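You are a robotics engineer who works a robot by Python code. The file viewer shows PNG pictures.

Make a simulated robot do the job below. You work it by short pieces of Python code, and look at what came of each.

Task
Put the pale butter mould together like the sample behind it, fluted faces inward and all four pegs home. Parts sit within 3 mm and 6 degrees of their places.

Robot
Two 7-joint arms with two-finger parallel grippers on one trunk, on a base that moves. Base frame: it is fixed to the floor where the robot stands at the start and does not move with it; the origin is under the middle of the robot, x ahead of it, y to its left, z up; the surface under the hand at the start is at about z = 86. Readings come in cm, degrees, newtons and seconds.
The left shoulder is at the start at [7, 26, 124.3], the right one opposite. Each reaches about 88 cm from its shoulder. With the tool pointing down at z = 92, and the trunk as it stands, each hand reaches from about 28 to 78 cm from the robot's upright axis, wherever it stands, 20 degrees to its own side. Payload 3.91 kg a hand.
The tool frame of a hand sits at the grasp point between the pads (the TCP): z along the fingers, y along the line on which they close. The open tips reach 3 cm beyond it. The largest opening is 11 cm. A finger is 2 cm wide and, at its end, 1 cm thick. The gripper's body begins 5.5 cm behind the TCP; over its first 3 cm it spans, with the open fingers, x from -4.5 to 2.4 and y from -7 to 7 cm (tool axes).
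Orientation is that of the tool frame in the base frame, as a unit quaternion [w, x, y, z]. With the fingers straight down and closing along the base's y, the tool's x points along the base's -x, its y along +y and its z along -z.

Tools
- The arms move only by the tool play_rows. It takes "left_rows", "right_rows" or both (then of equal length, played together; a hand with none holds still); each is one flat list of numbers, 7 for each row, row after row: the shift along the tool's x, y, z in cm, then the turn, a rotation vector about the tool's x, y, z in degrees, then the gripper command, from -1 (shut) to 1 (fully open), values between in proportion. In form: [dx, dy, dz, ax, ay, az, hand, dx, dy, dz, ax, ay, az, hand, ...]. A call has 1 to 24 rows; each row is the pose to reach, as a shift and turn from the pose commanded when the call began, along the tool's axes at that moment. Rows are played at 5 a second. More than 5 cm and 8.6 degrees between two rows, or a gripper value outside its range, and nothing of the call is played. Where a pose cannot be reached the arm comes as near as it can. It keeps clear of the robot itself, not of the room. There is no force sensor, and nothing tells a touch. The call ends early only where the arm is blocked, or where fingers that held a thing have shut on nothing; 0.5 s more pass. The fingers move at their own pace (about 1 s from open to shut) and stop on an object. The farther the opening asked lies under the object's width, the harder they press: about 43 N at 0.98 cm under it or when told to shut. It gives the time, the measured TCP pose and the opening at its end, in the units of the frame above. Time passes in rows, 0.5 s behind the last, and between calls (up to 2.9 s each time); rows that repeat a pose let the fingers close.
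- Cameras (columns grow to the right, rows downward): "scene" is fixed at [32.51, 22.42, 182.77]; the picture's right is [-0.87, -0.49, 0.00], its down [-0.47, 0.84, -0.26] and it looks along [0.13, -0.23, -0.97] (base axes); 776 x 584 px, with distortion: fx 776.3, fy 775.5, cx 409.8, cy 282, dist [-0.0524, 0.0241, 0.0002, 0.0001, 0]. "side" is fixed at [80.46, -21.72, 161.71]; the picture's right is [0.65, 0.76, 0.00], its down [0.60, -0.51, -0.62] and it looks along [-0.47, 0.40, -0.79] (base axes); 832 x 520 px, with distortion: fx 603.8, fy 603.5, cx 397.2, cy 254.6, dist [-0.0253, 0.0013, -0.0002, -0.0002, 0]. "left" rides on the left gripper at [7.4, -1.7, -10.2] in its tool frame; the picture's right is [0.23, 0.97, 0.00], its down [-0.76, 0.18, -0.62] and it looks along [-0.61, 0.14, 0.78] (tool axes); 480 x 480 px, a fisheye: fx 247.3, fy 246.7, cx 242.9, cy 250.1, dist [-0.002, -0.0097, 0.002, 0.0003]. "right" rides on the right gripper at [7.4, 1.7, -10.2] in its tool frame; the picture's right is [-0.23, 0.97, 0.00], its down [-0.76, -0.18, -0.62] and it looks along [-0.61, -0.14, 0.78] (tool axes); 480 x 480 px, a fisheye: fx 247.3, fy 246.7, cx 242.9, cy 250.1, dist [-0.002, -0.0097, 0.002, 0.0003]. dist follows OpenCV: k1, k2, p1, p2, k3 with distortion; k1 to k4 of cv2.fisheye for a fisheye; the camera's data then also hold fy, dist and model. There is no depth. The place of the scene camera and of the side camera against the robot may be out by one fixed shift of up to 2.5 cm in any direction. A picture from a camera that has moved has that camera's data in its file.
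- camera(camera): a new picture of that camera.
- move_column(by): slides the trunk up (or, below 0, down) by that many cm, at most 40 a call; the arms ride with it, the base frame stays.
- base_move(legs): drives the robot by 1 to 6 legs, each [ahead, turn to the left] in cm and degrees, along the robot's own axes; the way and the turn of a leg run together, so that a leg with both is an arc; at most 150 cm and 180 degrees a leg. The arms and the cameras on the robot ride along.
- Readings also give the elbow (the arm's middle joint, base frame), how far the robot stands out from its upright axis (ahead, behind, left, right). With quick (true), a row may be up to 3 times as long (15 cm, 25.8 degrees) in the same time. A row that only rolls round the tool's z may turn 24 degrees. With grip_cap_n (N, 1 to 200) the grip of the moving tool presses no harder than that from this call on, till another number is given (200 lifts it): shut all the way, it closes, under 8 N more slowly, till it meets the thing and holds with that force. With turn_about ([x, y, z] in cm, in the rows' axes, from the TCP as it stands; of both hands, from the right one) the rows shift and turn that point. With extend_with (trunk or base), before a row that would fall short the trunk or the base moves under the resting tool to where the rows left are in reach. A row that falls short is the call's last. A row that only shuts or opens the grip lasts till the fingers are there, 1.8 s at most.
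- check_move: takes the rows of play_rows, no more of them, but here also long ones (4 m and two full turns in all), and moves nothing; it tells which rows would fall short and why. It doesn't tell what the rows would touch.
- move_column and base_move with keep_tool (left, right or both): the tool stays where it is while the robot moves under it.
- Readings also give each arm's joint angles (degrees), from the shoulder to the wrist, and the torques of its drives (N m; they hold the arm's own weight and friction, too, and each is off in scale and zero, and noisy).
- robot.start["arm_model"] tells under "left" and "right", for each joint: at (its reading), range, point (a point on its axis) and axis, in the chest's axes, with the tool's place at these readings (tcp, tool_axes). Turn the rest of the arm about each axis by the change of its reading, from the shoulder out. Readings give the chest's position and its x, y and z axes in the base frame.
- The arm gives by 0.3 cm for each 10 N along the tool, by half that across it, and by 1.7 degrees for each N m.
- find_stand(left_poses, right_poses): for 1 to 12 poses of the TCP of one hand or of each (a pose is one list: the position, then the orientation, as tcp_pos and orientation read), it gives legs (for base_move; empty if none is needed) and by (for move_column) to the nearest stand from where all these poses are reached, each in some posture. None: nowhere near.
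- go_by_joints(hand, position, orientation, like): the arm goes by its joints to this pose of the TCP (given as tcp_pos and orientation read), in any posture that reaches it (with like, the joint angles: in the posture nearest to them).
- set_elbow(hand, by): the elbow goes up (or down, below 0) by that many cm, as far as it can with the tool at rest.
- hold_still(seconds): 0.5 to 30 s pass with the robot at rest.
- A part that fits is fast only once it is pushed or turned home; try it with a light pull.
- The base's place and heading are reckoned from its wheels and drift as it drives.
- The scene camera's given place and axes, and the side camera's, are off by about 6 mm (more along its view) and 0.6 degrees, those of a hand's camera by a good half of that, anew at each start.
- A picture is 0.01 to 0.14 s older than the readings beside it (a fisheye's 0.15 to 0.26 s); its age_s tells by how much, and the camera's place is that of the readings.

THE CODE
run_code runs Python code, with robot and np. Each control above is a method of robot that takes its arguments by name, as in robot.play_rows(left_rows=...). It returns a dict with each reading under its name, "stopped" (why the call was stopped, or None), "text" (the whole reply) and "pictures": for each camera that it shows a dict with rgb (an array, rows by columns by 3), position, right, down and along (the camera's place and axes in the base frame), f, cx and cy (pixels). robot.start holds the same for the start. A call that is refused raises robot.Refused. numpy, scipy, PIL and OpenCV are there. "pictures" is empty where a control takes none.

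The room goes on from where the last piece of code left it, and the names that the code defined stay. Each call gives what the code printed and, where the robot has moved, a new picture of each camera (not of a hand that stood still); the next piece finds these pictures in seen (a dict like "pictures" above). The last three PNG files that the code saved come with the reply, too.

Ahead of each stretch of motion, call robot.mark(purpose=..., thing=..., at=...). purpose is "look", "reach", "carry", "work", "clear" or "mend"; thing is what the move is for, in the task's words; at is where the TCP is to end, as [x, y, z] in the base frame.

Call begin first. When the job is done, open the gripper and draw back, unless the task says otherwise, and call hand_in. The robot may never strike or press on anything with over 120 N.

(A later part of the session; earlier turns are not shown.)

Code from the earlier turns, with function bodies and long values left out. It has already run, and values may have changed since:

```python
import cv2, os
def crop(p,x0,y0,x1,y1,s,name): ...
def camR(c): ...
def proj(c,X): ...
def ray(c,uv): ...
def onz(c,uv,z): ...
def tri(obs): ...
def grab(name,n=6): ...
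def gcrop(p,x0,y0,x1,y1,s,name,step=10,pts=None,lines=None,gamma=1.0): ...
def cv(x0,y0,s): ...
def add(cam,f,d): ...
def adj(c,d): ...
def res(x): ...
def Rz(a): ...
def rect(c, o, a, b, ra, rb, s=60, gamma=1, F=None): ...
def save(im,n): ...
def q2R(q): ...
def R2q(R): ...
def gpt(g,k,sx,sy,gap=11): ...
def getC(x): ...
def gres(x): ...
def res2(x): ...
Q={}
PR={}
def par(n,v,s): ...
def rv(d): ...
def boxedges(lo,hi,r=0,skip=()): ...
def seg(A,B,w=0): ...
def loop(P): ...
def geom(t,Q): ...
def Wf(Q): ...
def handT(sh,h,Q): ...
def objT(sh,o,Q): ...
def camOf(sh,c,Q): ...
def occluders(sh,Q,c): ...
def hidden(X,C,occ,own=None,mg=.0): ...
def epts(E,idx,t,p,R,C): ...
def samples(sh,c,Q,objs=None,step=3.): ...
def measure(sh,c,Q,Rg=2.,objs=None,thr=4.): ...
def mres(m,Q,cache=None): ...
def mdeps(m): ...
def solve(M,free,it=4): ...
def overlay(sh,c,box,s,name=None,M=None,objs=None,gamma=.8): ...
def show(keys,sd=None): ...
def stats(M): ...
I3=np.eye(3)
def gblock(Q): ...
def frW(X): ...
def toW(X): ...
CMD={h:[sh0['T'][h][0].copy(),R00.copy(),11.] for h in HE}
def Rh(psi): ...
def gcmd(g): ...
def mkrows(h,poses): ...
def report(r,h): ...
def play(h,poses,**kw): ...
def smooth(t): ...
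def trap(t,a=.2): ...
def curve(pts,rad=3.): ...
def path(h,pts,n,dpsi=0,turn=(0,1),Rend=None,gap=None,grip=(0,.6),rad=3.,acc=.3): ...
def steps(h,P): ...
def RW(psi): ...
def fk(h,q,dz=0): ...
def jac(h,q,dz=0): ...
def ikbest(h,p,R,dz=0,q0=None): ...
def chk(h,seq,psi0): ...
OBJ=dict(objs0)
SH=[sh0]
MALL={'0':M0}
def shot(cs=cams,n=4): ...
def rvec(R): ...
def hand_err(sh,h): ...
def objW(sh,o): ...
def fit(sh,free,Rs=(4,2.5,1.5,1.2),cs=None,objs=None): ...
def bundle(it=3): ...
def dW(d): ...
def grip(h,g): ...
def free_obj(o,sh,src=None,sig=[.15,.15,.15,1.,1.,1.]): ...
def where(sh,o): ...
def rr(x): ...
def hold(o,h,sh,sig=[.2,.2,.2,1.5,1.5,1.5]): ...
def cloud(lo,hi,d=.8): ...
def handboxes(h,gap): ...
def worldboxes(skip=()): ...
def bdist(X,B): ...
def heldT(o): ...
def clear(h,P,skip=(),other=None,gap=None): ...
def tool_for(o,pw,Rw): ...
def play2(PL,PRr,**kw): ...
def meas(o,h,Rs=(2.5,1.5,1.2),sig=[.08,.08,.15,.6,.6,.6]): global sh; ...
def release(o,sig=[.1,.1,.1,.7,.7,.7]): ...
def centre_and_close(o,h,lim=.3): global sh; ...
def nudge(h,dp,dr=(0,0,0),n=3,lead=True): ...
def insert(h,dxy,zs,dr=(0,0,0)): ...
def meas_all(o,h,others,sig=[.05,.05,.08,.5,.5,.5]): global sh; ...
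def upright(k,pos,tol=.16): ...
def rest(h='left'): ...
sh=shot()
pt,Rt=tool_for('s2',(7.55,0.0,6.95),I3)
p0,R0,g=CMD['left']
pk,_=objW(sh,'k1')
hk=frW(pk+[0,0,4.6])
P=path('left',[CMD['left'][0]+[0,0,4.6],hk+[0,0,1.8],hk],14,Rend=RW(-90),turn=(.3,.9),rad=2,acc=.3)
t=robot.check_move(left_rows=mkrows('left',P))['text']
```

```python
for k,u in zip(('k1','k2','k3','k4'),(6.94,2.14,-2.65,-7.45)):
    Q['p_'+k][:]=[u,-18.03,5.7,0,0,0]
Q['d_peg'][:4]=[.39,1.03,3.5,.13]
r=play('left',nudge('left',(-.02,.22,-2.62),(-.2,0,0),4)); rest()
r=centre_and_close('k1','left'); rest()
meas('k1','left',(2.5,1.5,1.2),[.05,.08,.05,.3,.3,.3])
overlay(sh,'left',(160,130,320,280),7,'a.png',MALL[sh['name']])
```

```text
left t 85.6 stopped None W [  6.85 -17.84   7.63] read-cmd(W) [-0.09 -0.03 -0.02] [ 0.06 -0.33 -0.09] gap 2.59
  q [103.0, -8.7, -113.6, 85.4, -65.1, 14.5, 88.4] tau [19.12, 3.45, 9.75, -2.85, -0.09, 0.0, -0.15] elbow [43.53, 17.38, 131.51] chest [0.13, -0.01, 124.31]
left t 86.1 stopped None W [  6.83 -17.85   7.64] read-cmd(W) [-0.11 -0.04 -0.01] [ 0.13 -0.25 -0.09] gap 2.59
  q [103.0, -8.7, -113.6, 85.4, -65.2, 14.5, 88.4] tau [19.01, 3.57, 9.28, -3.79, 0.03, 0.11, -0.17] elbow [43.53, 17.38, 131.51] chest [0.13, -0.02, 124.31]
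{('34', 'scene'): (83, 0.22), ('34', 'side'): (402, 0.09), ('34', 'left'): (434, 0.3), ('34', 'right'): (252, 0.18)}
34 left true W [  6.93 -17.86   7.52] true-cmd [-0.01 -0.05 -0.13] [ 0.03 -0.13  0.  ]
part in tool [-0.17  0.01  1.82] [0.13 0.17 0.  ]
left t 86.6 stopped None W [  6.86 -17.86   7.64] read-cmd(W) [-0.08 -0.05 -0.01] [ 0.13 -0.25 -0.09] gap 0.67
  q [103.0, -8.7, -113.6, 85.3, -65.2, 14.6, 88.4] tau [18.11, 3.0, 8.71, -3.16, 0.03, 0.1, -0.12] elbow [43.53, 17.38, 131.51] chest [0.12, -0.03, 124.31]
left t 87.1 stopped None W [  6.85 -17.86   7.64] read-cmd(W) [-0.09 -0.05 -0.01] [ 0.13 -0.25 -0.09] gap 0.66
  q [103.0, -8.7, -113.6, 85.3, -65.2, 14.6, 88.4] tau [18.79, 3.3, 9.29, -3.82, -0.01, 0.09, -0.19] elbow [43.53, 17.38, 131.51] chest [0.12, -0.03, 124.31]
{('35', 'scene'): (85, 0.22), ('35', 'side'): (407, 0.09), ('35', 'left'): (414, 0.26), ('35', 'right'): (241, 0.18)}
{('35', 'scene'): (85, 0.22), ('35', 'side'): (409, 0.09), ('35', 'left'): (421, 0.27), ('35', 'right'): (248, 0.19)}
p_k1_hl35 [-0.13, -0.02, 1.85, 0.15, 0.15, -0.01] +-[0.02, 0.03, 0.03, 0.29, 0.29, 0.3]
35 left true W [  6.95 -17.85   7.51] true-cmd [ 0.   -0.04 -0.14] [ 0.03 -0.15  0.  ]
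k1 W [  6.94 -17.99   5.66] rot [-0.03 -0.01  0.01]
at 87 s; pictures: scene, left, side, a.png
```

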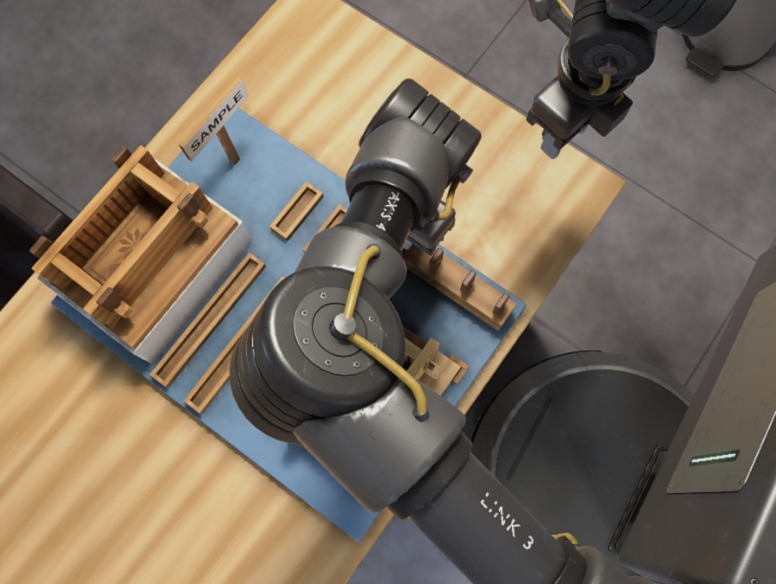

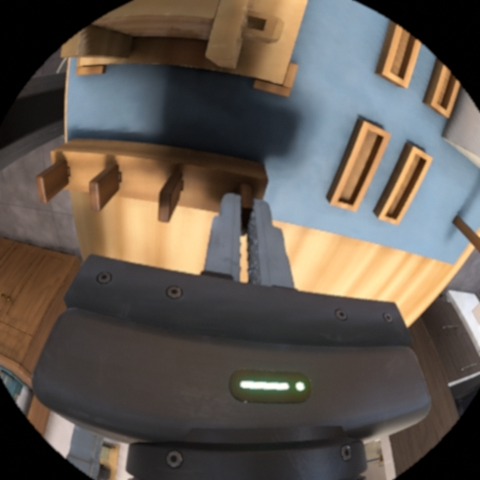

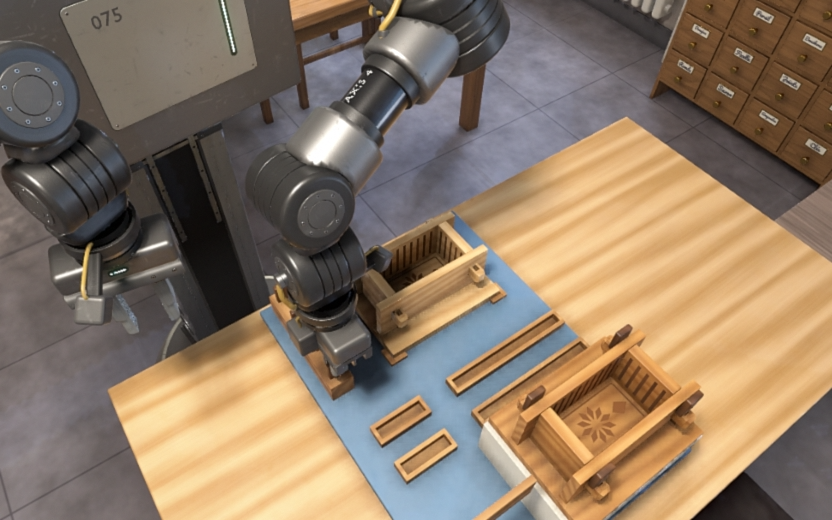

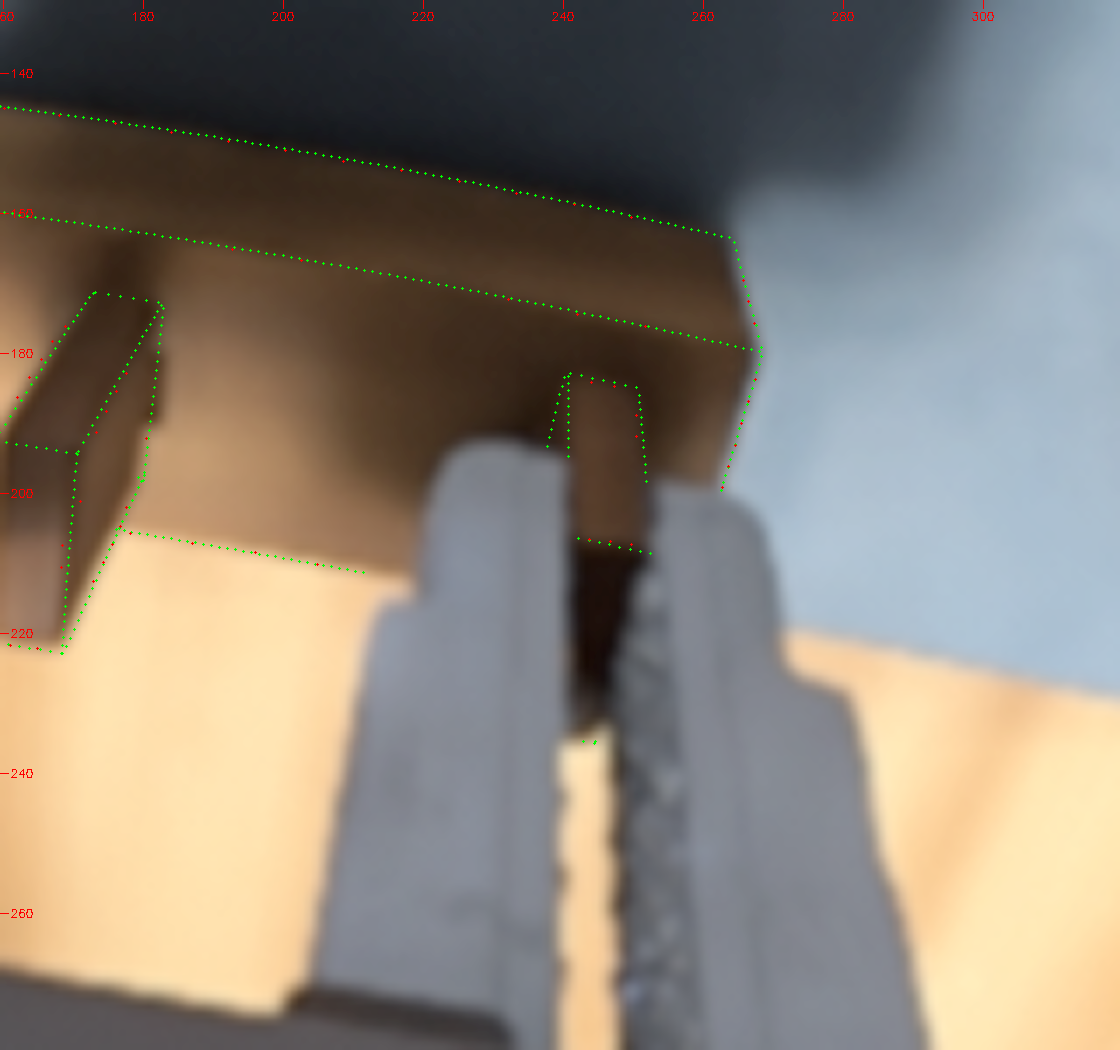

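```python
Q['d_peg'][0]=.36; Q['d_peg'][6]=3.4; PR['d_peg'][0][6]=3.4
pt,Rt=tool_for('k1',(5.05,6.66,12.2),I3)
p0=CMD['left'][0]
P=path('left',[p0+[0,0,7.0],pt+dW((.5,0,1.0)),pt],17,Rend=Rt,turn=(.4,.9),rad=2.6,acc=.3); steps('left',P); clear('left',P,gap=.7)
print([np.round(toW(p[0]),1).tolist() for p in P[:7]])
t=robot.check_move(left_rows=mkrows('left',P))['text']; print(t)
if 'every row' in t:
    robot.mark(purpose='carry',thing='first peg to the far left tenon',at=tool_for('k1',(5.0,6.66,8.1),I3)[0].tolist())
    r=play('left',P); rest()
    sh=shot(); fit(sh,list(sh['hp'].values()),objs=[k for k in OBJ if k!='k1']); hand_err(sh,'left'); where(sh,'k1')
    def around(c,X,hw,s,ov=True,gamma=.7):
        u,v=np.round(proj(camOf(sh,c,Q),frW(X))[0]).astype(int); x0=max(u-hw,0);y0=max(v-hw,0); box=(x0,y0,x0+2*hw,y0+2*hw)
        return overlay(sh,c,box,s,None,MALL[sh['name']],gamma=gamma) if ov else gcrop(sh['pics'][c],*box,s,None,gamma=gamma)
    def views(X):
        for c,n,hw,s in (('side','a',30,11),('left','b',55,6),('right','c',30,11)):
            save(np.hstack([around(c,X,hw,s,False),around(c,X,hw,s)]),n+'.png')
    views((5,6.66,7.5))
```

```text
max step 2.64 0.02
left 1:-1.6 k1/holder.0 | 2:-1.6 k1/holder.0 | 3:-1.0 k1/holder.0 | 4:0.8 k1/holder.0 | 5:3.0 k1/holder.0 | 6:3.9 k1/holder.0 | 7:3.2 k1/s2.0 | 8:1.8 k1/s2.0 | 9:1.5 k1/e1.1 | 10:1.5 k1/s2.0 | 11:1.3 k1/s2.0 | 12:1.2 k1/s2.0 | 13:1.0 k1/s2.0 | 14:0.9 k1/s2.0 | 15:0.8 k1/s2.0 | 16:0.5 k1/s2.0 | 17:0.4 k1/s2.0
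[[6.9, -17.8, 7.9], [6.9, -17.8, 8.7], [6.9, -17.8, 10.0], [6.9, -17.8, 11.8], [6.9, -17.2, 14.0], [6.8, -14.7, 14.7], [6.6, -12.1, 14.7]]
every row is in reach
left t 90.9 stopped None W [ 5.1   6.77 13.96] read-cmd(W) [ 0.04 -0.03 -0.08] [ 0.31  0.16 -0.08] gap 0.66
  q [113.1, 26.9, -116.2, 110.3, -68.7, 14.0, 75.0] tau [18.21, 0.96, 10.11, -3.54, -0.01, 0.11, -0.14] elbow [39.52, 40.44, 136.76] chest [0.13, -0.02, 124.29]
left t 91.4 stopped None W [ 5.11  6.75 13.99] read-cmd(W) [ 0.05 -0.05 -0.05] [ 0.22  0.23 -0.08] gap 0.66
  q [113.1, 26.9, -116.2, 110.2, -68.7, 14.1, 75.0] tau [17.77, 0.09, 10.47, -3.76, -0.02, 0.12, -0.12] elbow [39.52, 40.44, 136.76] chest [0.13, -0.01, 124.29]
{('36', 'scene'): (432, 0.16), ('36', 'side'): (626, 0.11), ('36', 'left'): (366, 0.27), ('36', 'right'): (399, 0.15)}
36 left true W [ 5.04  6.74 14.01] true-cmd [-0.02 -0.05 -0.04] [0.24 0.19 0.  ]
k1 W [ 5.03  6.61 12.16] rot [0.24 0.19 0.  ]
at 91 s; pictures: scene, left, side, a.png, b.png, c.png
```

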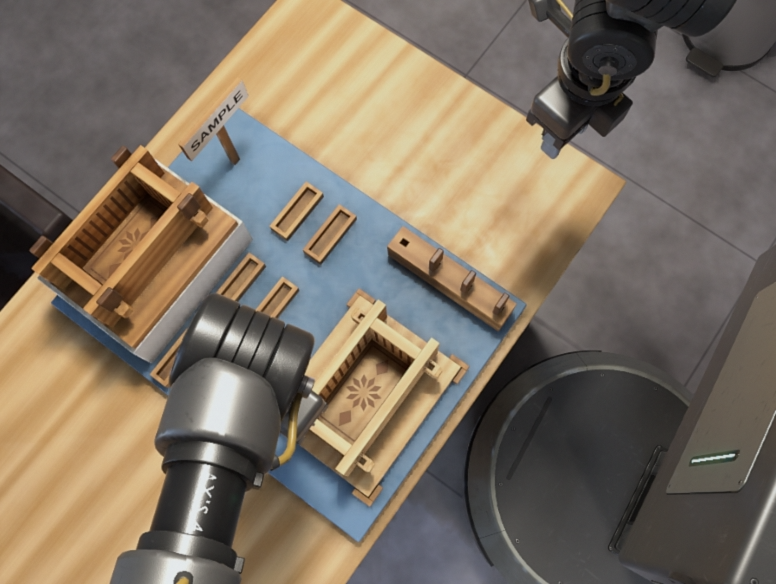

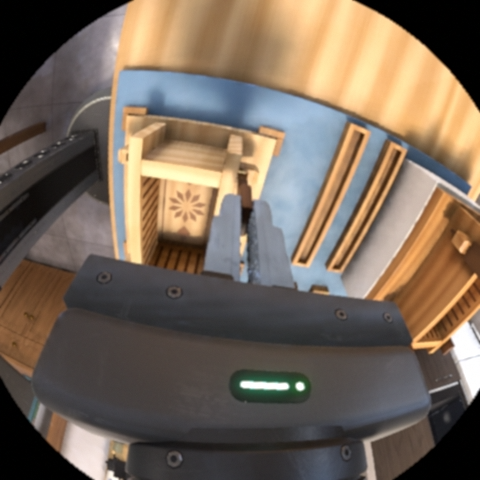

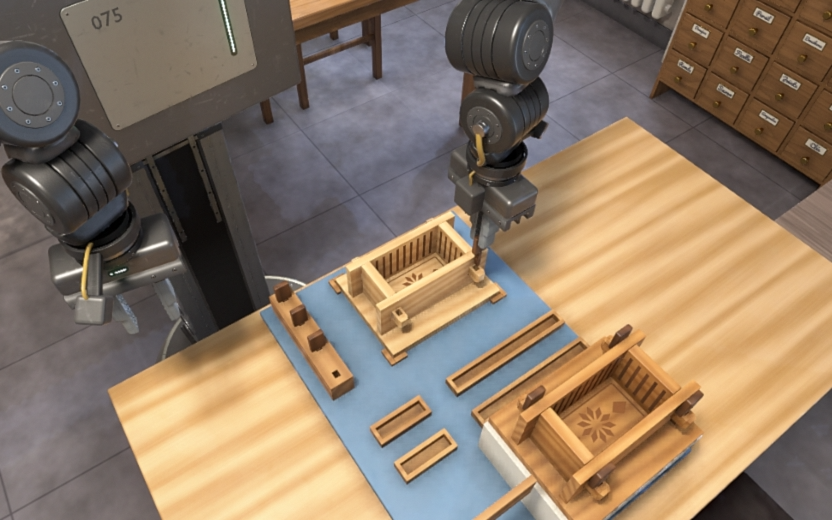

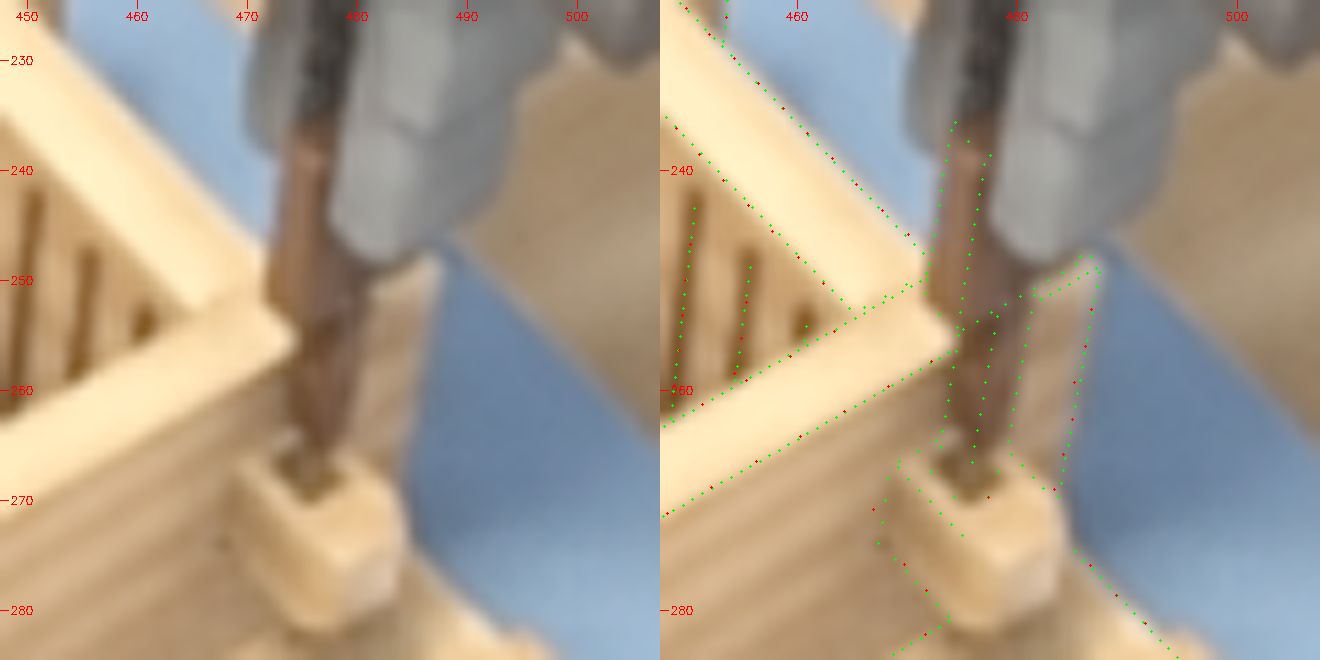

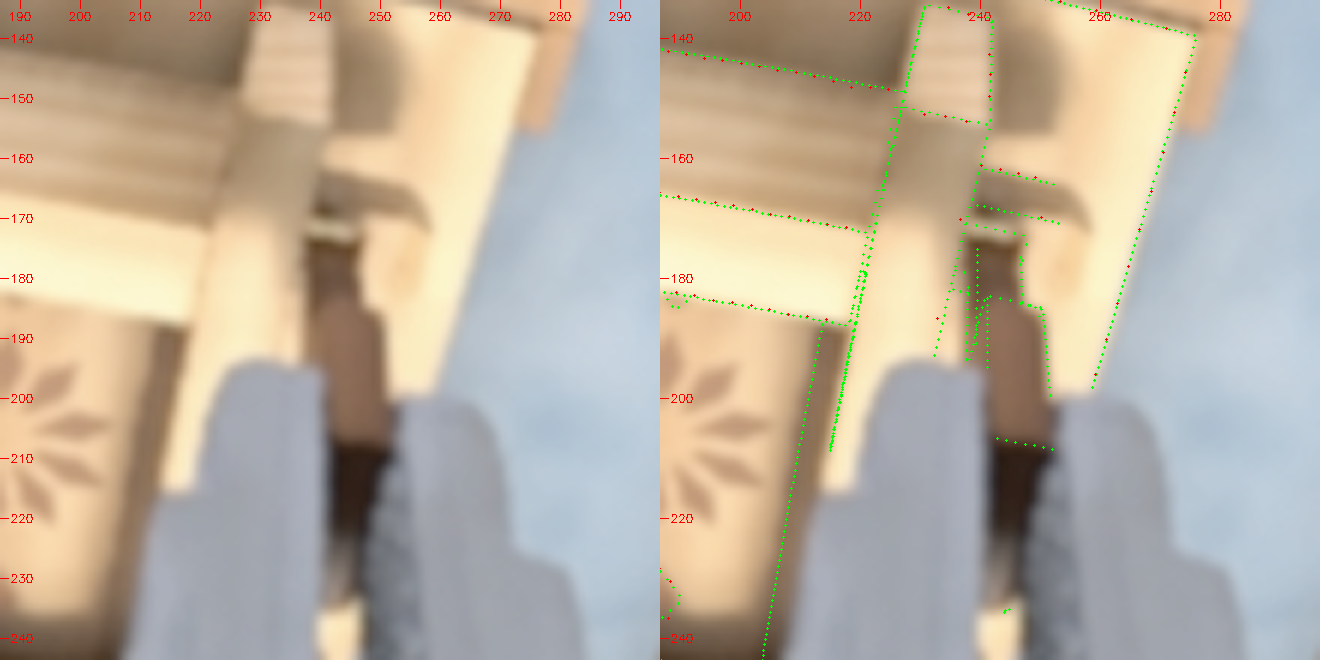

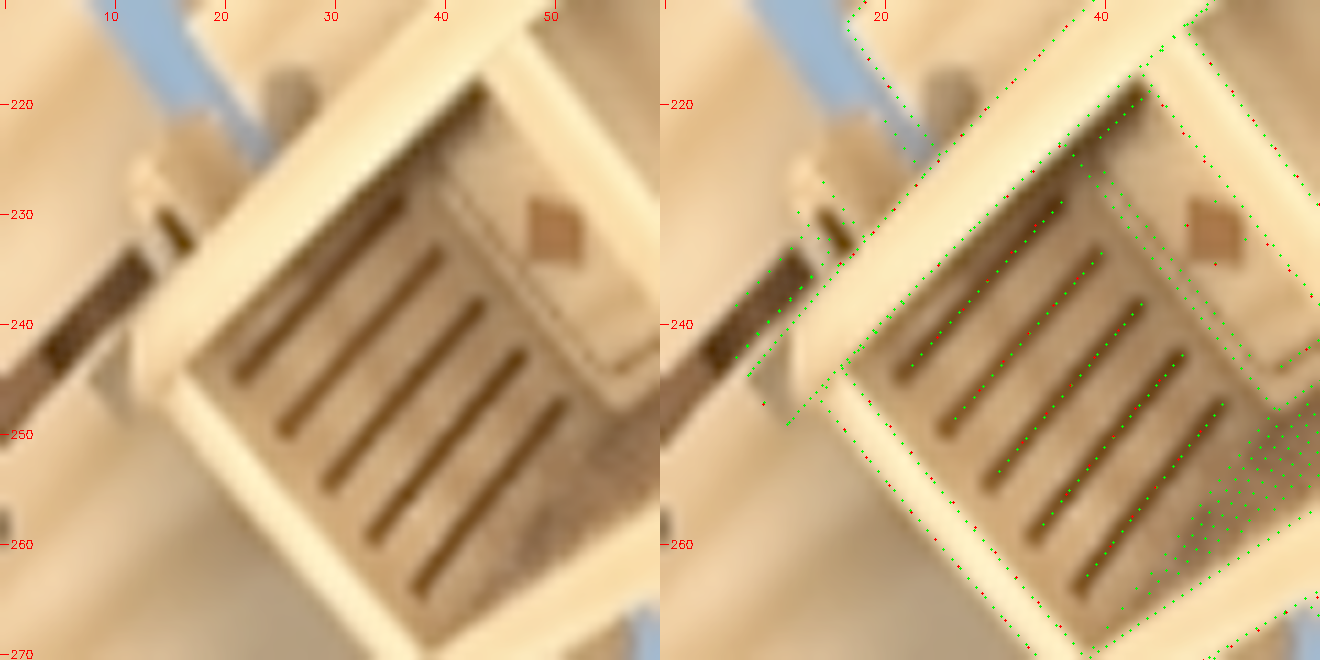

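```python
PR['p_plate'][1][:]=[.08,.08,1e-3,1e-3,1e-3,.3]
par('p_plate2',np.zeros(6),[.08,.08,1e-3,1e-3,1e-3,.3]); PR['p_plate'][1][:]=1e-3
OBJ['plate']=('plate','p_plate2','W',I3); sh['objs']['plate']=OBJ['plate']
ns=[free_obj(k,sh,sig=[.1,.1,.05,.15,.15,.5]) for k in ('e1','e2','s1','s2')]
for n in ns: PR[n][0][3:5]=0
sd=fit(sh,list(sh['hp'].values())+ns+['p_plate2'],(1.5,1.2),objs=[k for k in OBJ if k!='k1']); show(ns+['p_plate2'],sd); hand_err(sh,'left'); where(sh,'k1')
cs_=camOf(sh,'side',Q); cl=camOf(sh,'left',Q); cr=camOf(sh,'right',Q); cc=camOf(sh,'scene',Q)
def hole(e,s):
    p,R=objW(SH[-1],e); a=[p+R@[0,q*5.0,-1.97] for q in (-1,1)]; return max(a,key=lambda w:w[0]*s)
H1=hole('e2',1); print('hole',H1)
def across(c,X):
    d=toW(c['position'])-X; a=np.array([-d[1],d[0],0]); return a/np.linalg.norm(a)
def pegview(c,X,zr=(3,12.5),s=110):
    a=across(c,X); im=rect(c,[X[0],X[1],0],a,[0,0,1],(-1.8,1.8),zr,s,.8); x=int(round(1.8*s)); im[::6,x]=(0,255,0); return im,a
ims=[pegview(c,H1) for c in (cs_,cl,cr)]; print([np.round(a,2) for _,a in ims]); save(np.hstack([i for i,_ in ims]),'a.png')
save(np.hstack([rect(c,[6.94,-18.03,2.2],[0,1,0],[1,0,0],(-2,2),(-2,2),130,.7) for c in (cs_,cc)]),'b.png')
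os.remove('c.png')
```

```text
{('36', 'scene'): (434, 0.13), ('36', 'side'): (628, 0.11), ('36', 'left'): (368, 0.18), ('36', 'right'): (399, 0.15)}
p_e1_w36 [-0.05, -6.75, 6.57, 0.04, 0.04, -0.12] +-[0.02, 0.01, 0.02, 0.13, 0.14, 0.13]
p_e2_w36 [-0.07, 6.67, 6.55, -0.03, 0.02, -0.06] +-[0.02, 0.01, 0.02, 0.13, 0.13, 0.12]
p_s1_w36 [-3.91, -0.06, 6.59, 0.03, -0.04, 0.01] +-[0.01, 0.01, 0.01, 0.1, 0.08, 0.05]
p_s2_w36 [3.81, -0.12, 6.59, -0.05, -0.09, 0.08] +-[0.01, 0.01, 0.02, 0.11, 0.09, 0.06]
p_plate2 [-0.0, -0.01, 0.0, 0.0, 0.0, 0.03] +-[0.01, 0.0, 0.0, 0.0, 0.0, 0.04]
36 left true W [ 5.03  6.78 13.99] true-cmd [-0.03 -0.02 -0.06] [ 0.11  0.14 -0.01]
k1 W [ 5.02  6.65 12.14] rot [ 0.11  0.14 -0.01]
hole [4.92826736 6.66121685 4.5750279 ]
[array([0.73, 0.69, 0.  ]), array([-0.98, -0.22,  0.  ]), array([ 1.  , -0.03,  0.  ])]
at 91 s; pictures: a.png, b.png
```

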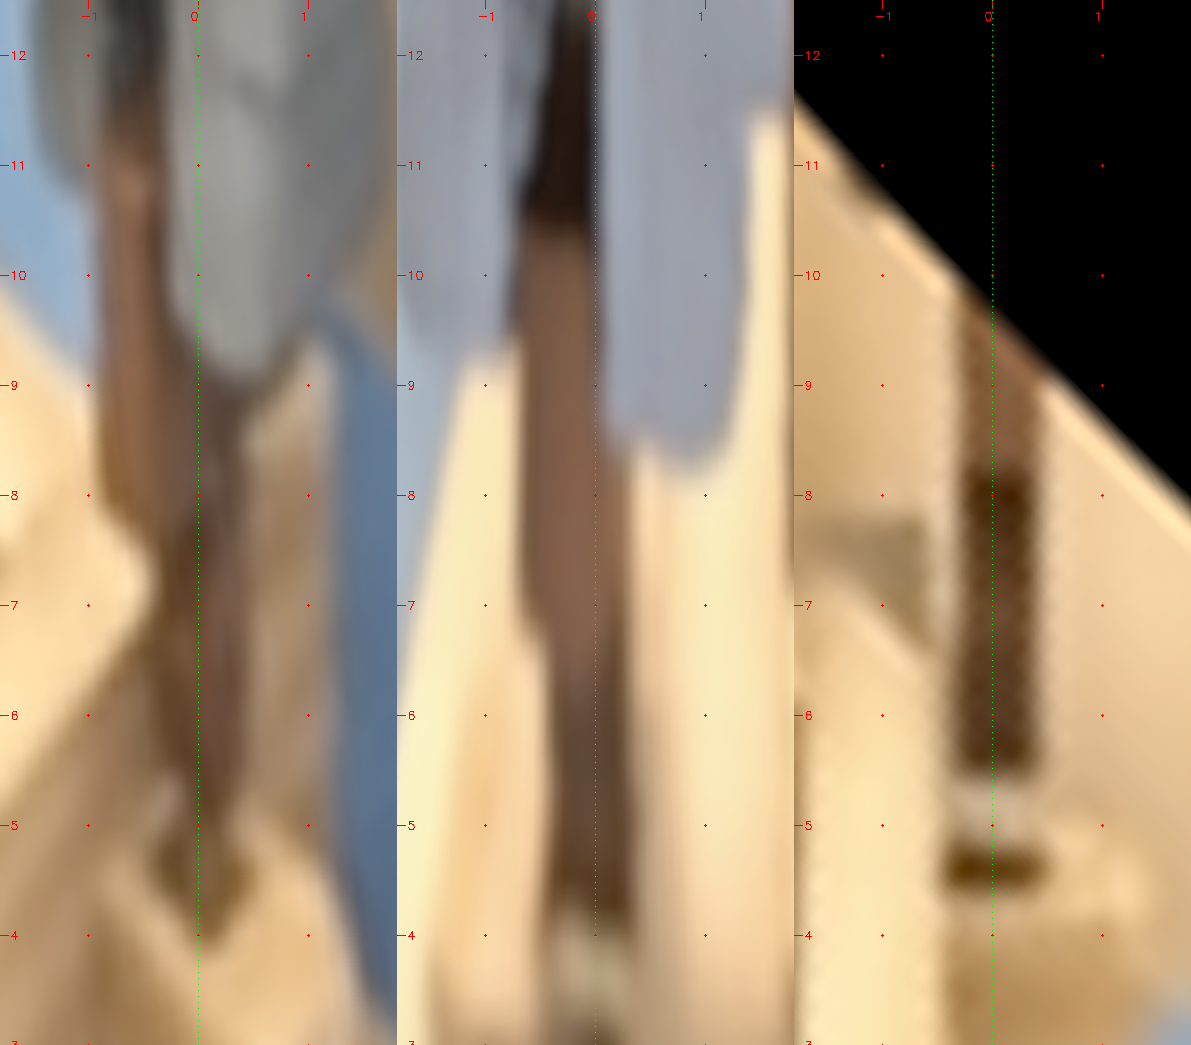

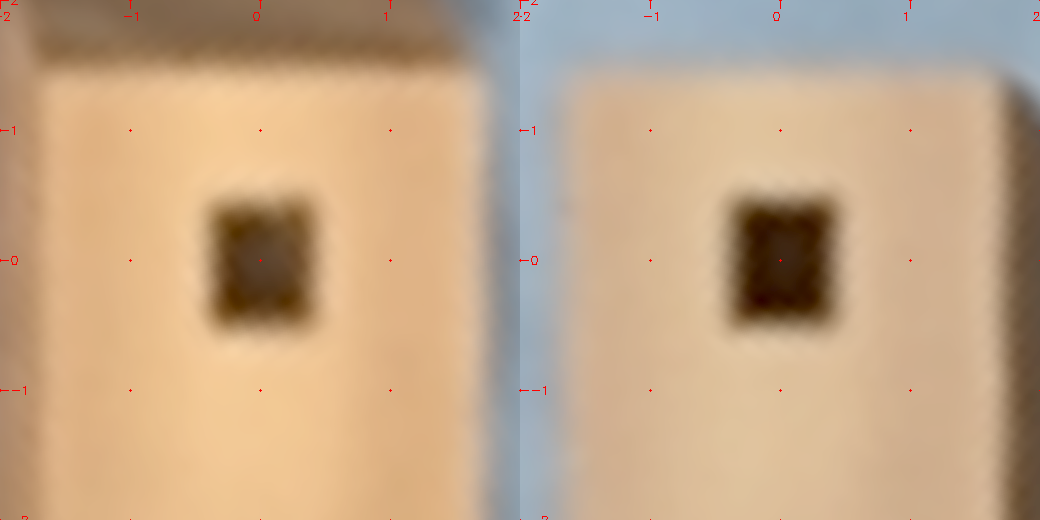

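```python
Q['d_peg'][4:]=[.35,.27,3.1]
r=play('left',insert('left',(-.06,.03),(-.15,-.45,-.8,-1.15,-1.5,-1.75,-1.85))); rest()
meas_all('k1','left',['e2','s2'],[.03,.08,.15,.3,1,.3]); show([OBJ['k1'][1]])
def pegviews(X,zr=(1,11.5)):
    save(np.hstack([pegview(camOf(sh,c,Q),X,zr,90)[0] for c in ('side','left','right','scene')]),'a.png')
pegviews(H1)
```

```text
left t 93.2 stopped None W [ 5.05  6.68 12.14] read-cmd(W) [ 0.05 -0.15 -0.05] [ 0.14  0.31 -0.08] gap 0.66
  q [110.8, 26.7, -116.8, 109.6, -67.9, 11.9, 74.6] tau [17.59, 0.96, 9.86, -3.26, 0.1, -0.05, -0.24] elbow [40.29, 40.59, 135.44] chest [0.11, -0.01, 124.29]
left t 93.7 stopped None W [ 5.06  6.68 12.13] read-cmd(W) [ 0.06 -0.14 -0.06] [ 0.14  0.31 -0.08] gap 0.66
  q [110.8, 26.7, -116.8, 109.6, -67.9, 11.9, 74.6] tau [18.14, 1.76, 9.93, -3.49, -0.03, -0.11, -0.14] elbow [40.29, 40.59, 135.44] chest [0.11, -0.01, 124.29]
{('37', 'scene'): (428, 0.14), ('37', 'side'): (622, 0.11), ('37', 'left'): (348, 0.15), ('37', 'right'): (392, 0.2)}
{('37', 'scene'): (428, 0.13), ('37', 'side'): (632, 0.11), ('37', 'left'): (355, 0.15), ('37', 'right'): (394, 0.15)}
37 left true W [ 5.11  6.78 12.05] true-cmd [ 0.11 -0.05 -0.14] [ 0.1   0.15 -0.02]
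k1 W [ 5.12  6.65 10.15] rot [-0.3   0.08 -0.06]
e2 W [0.02 6.66 6.57] rot [-0.11  0.42  0.05]
s2 W [ 3.89 -0.12  6.59] rot [-0.16  0.28 -0.07]
p_k1_hl37 [-0.13, 0.0, 1.91, 0.08, -0.25, 0.03]
at 94 s; pictures: scene, left, side, a.png
```

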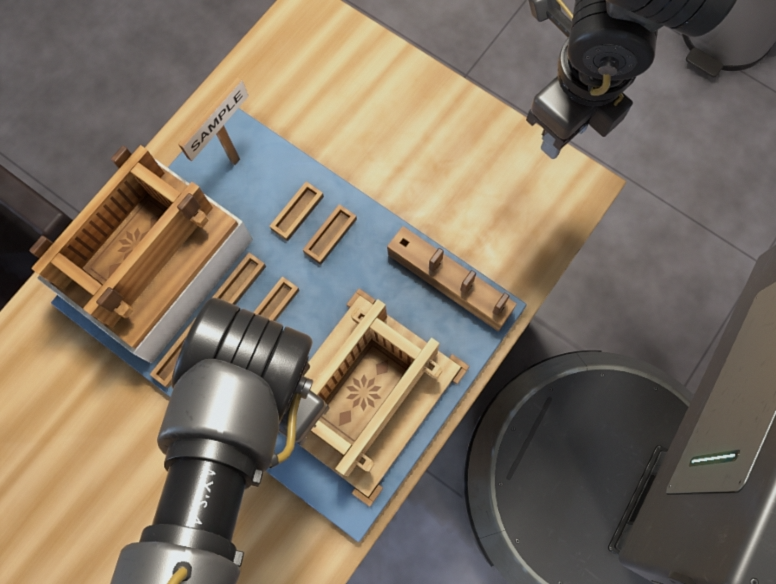

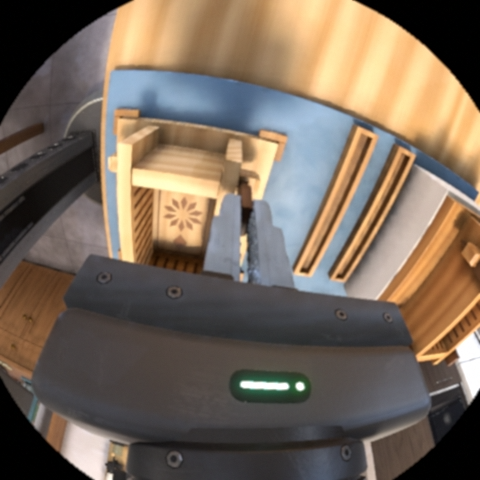

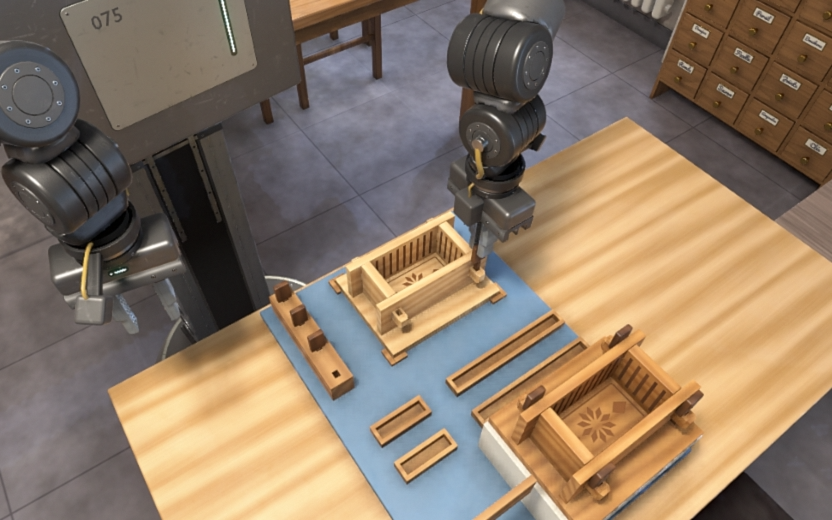

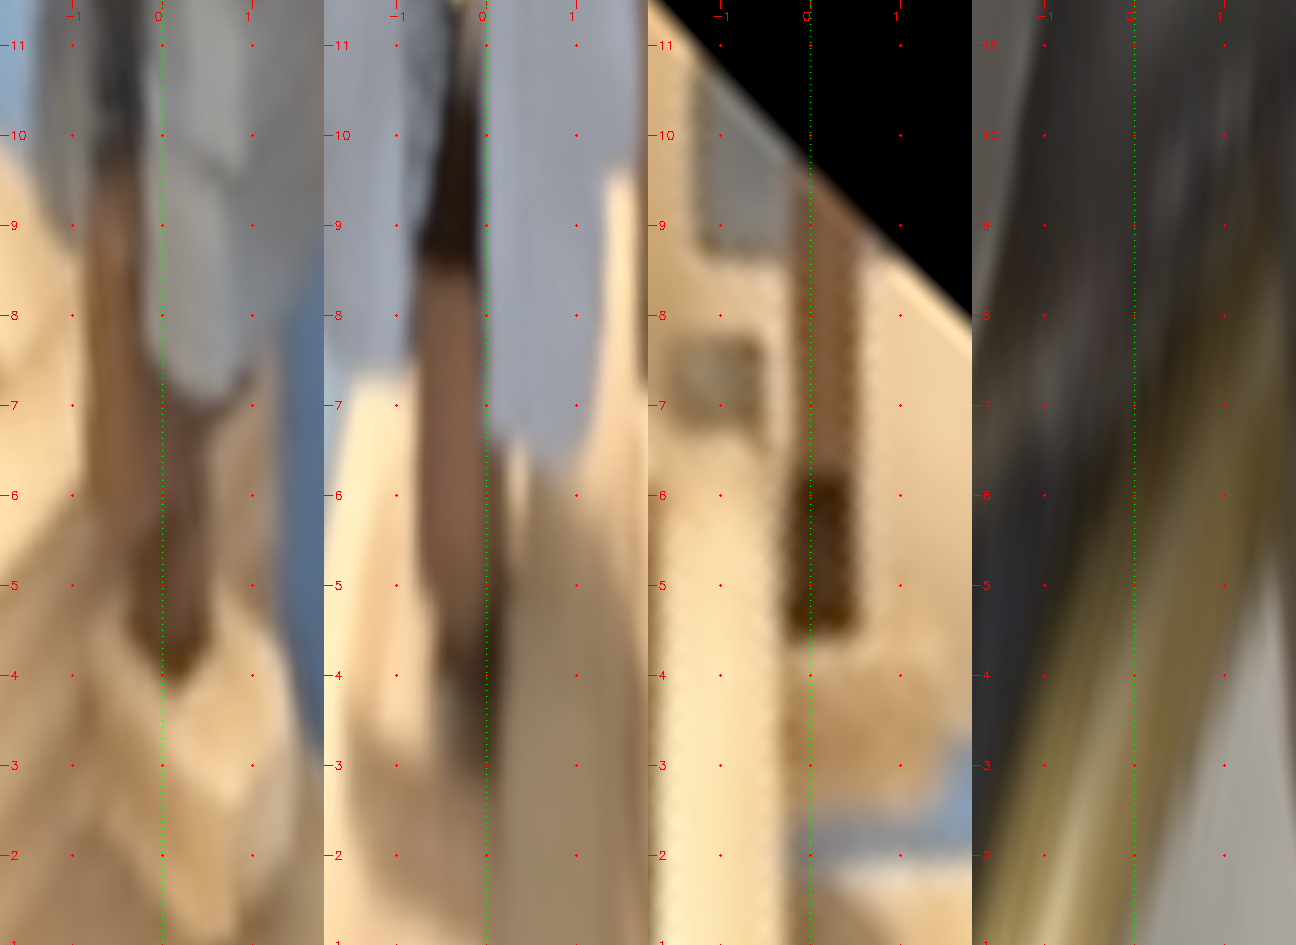

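```python
robot.mark(purpose='work',thing='first peg, pressed home',at=tool_for('k1',(5.0,6.66,8.07),I3)[0].tolist())
r=play('left',insert('left',(-.09,0),(-.2,-.6,-1.1,-1.6,-2.0,-2.3,-2.5,-2.6))); rest()
meas_all('k1','left',['e1','e2','s1','s2'],[.03,.08,.15,.3,1,.3]); show([OBJ['k1'][1]])
pegviews(hole('e2',1))
```

```text
left t 95.5 stopped None W [ 5.06  6.78 10.01] read-cmd(W) [ 0.14 -0.04  0.42] [ 0.4  -0.08  0.08] gap 0.66
  q [108.1, 26.6, -117.4, 109.5, -66.9, 8.8, 74.6] tau [14.05, -0.1, 7.04, -2.61, 0.12, 0.39, -0.14] elbow [41.07, 40.63, 133.92] chest [-0.04, -0.06, 124.34]
left t 96.0 stopped None W [ 5.08  6.77 10.  ] read-cmd(W) [ 0.17 -0.06  0.41] [ 0.4  -0.08  0.08] gap 0.66
  q [108.1, 26.6, -117.3, 109.5, -67.0, 8.8, 74.6] tau [13.91, -0.41, 7.52, -1.94, 0.01, 0.45, -0.16] elbow [41.07, 40.63, 133.92] chest [-0.04, -0.05, 124.32]
{('38', 'scene'): (431, 0.18), ('38', 'side'): (605, 0.12), ('38', 'left'): (351, 0.21), ('38', 'right'): (386, 0.18)}
{('38', 'scene'): (444, 0.14), ('38', 'side'): (608, 0.11), ('38', 'left'): (359, 0.14), ('38', 'right'): (388, 0.15)}
38 left true W [5.01 6.76 9.86] true-cmd [ 0.1  -0.06  0.26] [ 0.22 -0.24  0.01]
k1 W [5.05 6.64 7.96] rot [-0.66 -0.32 -0.02]
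e1 W [-0.03 -6.75  6.56] rot [-0.01 -0.07 -0.16]
e2 W [0.09 6.59 6.58] rot [ 0.53  0.81 -0.59]
s1 W [-3.9  -0.07  6.63] rot [ 0.27 -0.08 -0.16]
s2 W [ 3.95 -0.13  6.6 ] rot [-0.08  0.83 -0.15]
p_k1_hl38 [-0.13, 0.03, 1.9, 0.07, -0.73, 0.02]
at 96 s; pictures: scene, left, side, a.png
```

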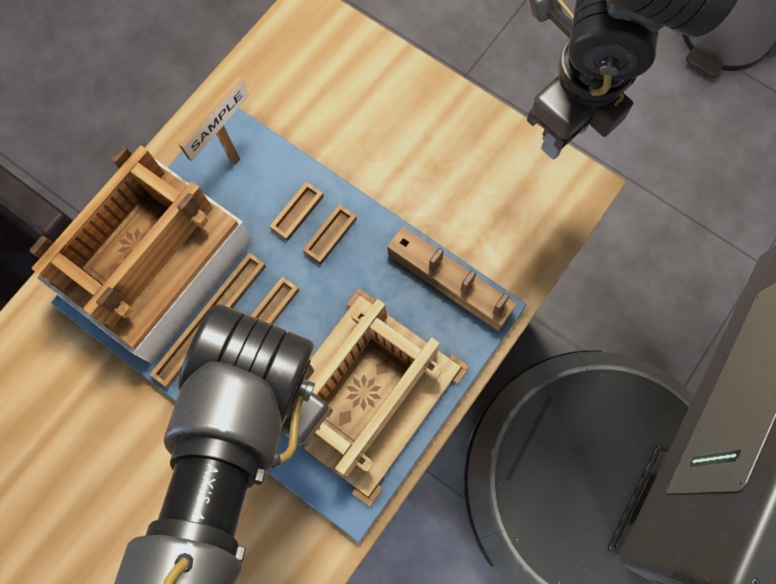

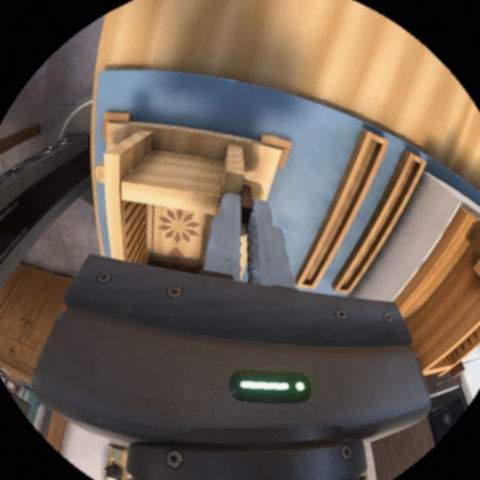

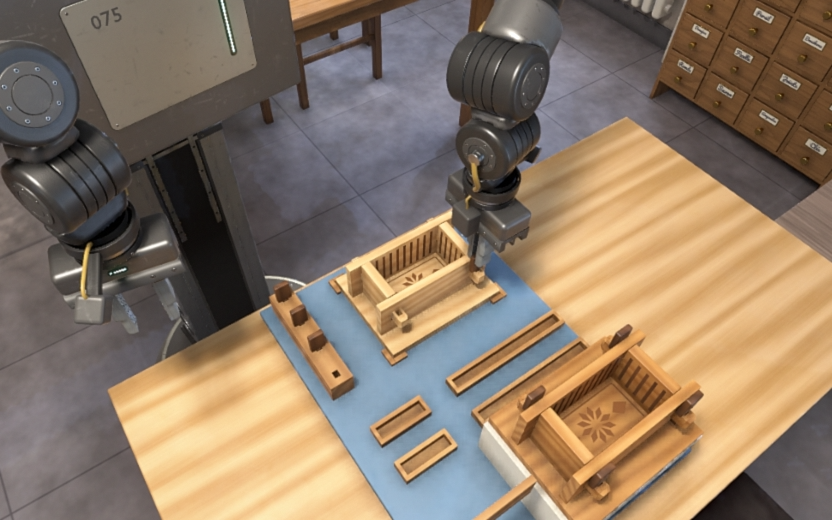

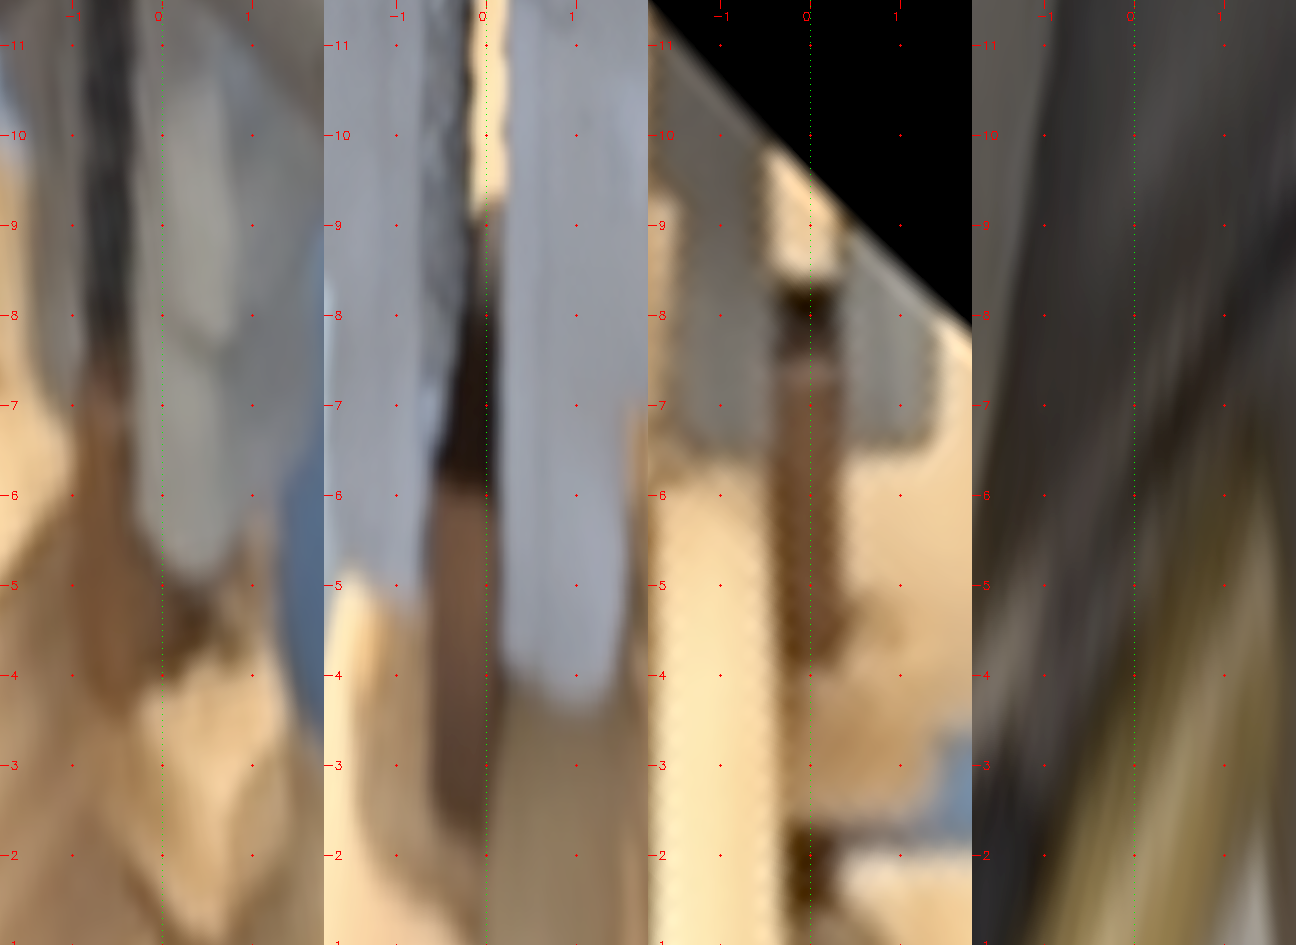

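```python
robot.mark(purpose='work',thing='first peg, tried with a light pull',at=(CMD['left'][0]+[0,0,.65]).tolist())
r=play('left',insert('left',(0,0),(.25,.5,.65))); rest()
meas_all('k1','left',['e1','e2','s1','s2'],[.03,.08,.15,.3,1,.3]); show([OBJ['k1'][1]])
pegviews(hole('e2',1))
```

```text
left t 97.1 stopped None W [ 4.95  6.87 10.21] read-cmd(W) [ 0.03  0.04 -0.03] [ 0.15  0.15 -0.08] gap 0.66
  q [108.5, 26.8, -117.1, 109.6, -67.2, 9.5, 74.5] tau [18.74, 1.01, 10.07, -2.91, -0.12, 0.19, -0.14] elbow [40.81, 40.39, 134.21] chest [0.08, -0.02, 124.31]
left t 97.6 stopped None W [ 4.94  6.88 10.22] read-cmd(W) [ 0.03  0.05 -0.02] [ 0.15  0.15 -0.08] gap 0.66
  q [108.5, 26.8, -117.1, 109.6, -67.2, 9.4, 74.5] tau [18.36, 0.68, 9.86, -2.67, -0.08, 0.04, -0.21] elbow [40.81, 40.39, 134.21] chest [0.07, -0.01, 124.31]
{('39', 'scene'): (438, 0.19), ('39', 'side'): (607, 0.12), ('39', 'left'): (351, 0.3), ('39', 'right'): (385, 0.18)}
{('39', 'scene'): (427, 0.13), ('39', 'side'): (614, 0.11), ('39', 'left'): (359, 0.15), ('39', 'right'): (395, 0.14)}
39 left true W [ 4.95  6.83 10.18] true-cmd [ 0.04 -0.   -0.07] [ 0.1   0.09 -0.02]
k1 W [4.98 6.7  8.26] rot [-0.73  0.   -0.06]
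e1 W [-0.03 -6.75  6.56] rot [-0.02 -0.1  -0.18]
e2 W [-0.02  6.66  6.54] rot [ 0.13  0.3  -0.45]
s1 W [-3.92 -0.05  6.61] rot [ 0.06 -0.05  0.03]
s2 W [ 3.84 -0.12  6.59] rot [-0.06 -0.09 -0.16]
p_k1_hl39 [-0.13, 0.02, 1.92, 0.06, -0.69, 0.03]
at 98 s; pictures: scene, left, side, a.png
```

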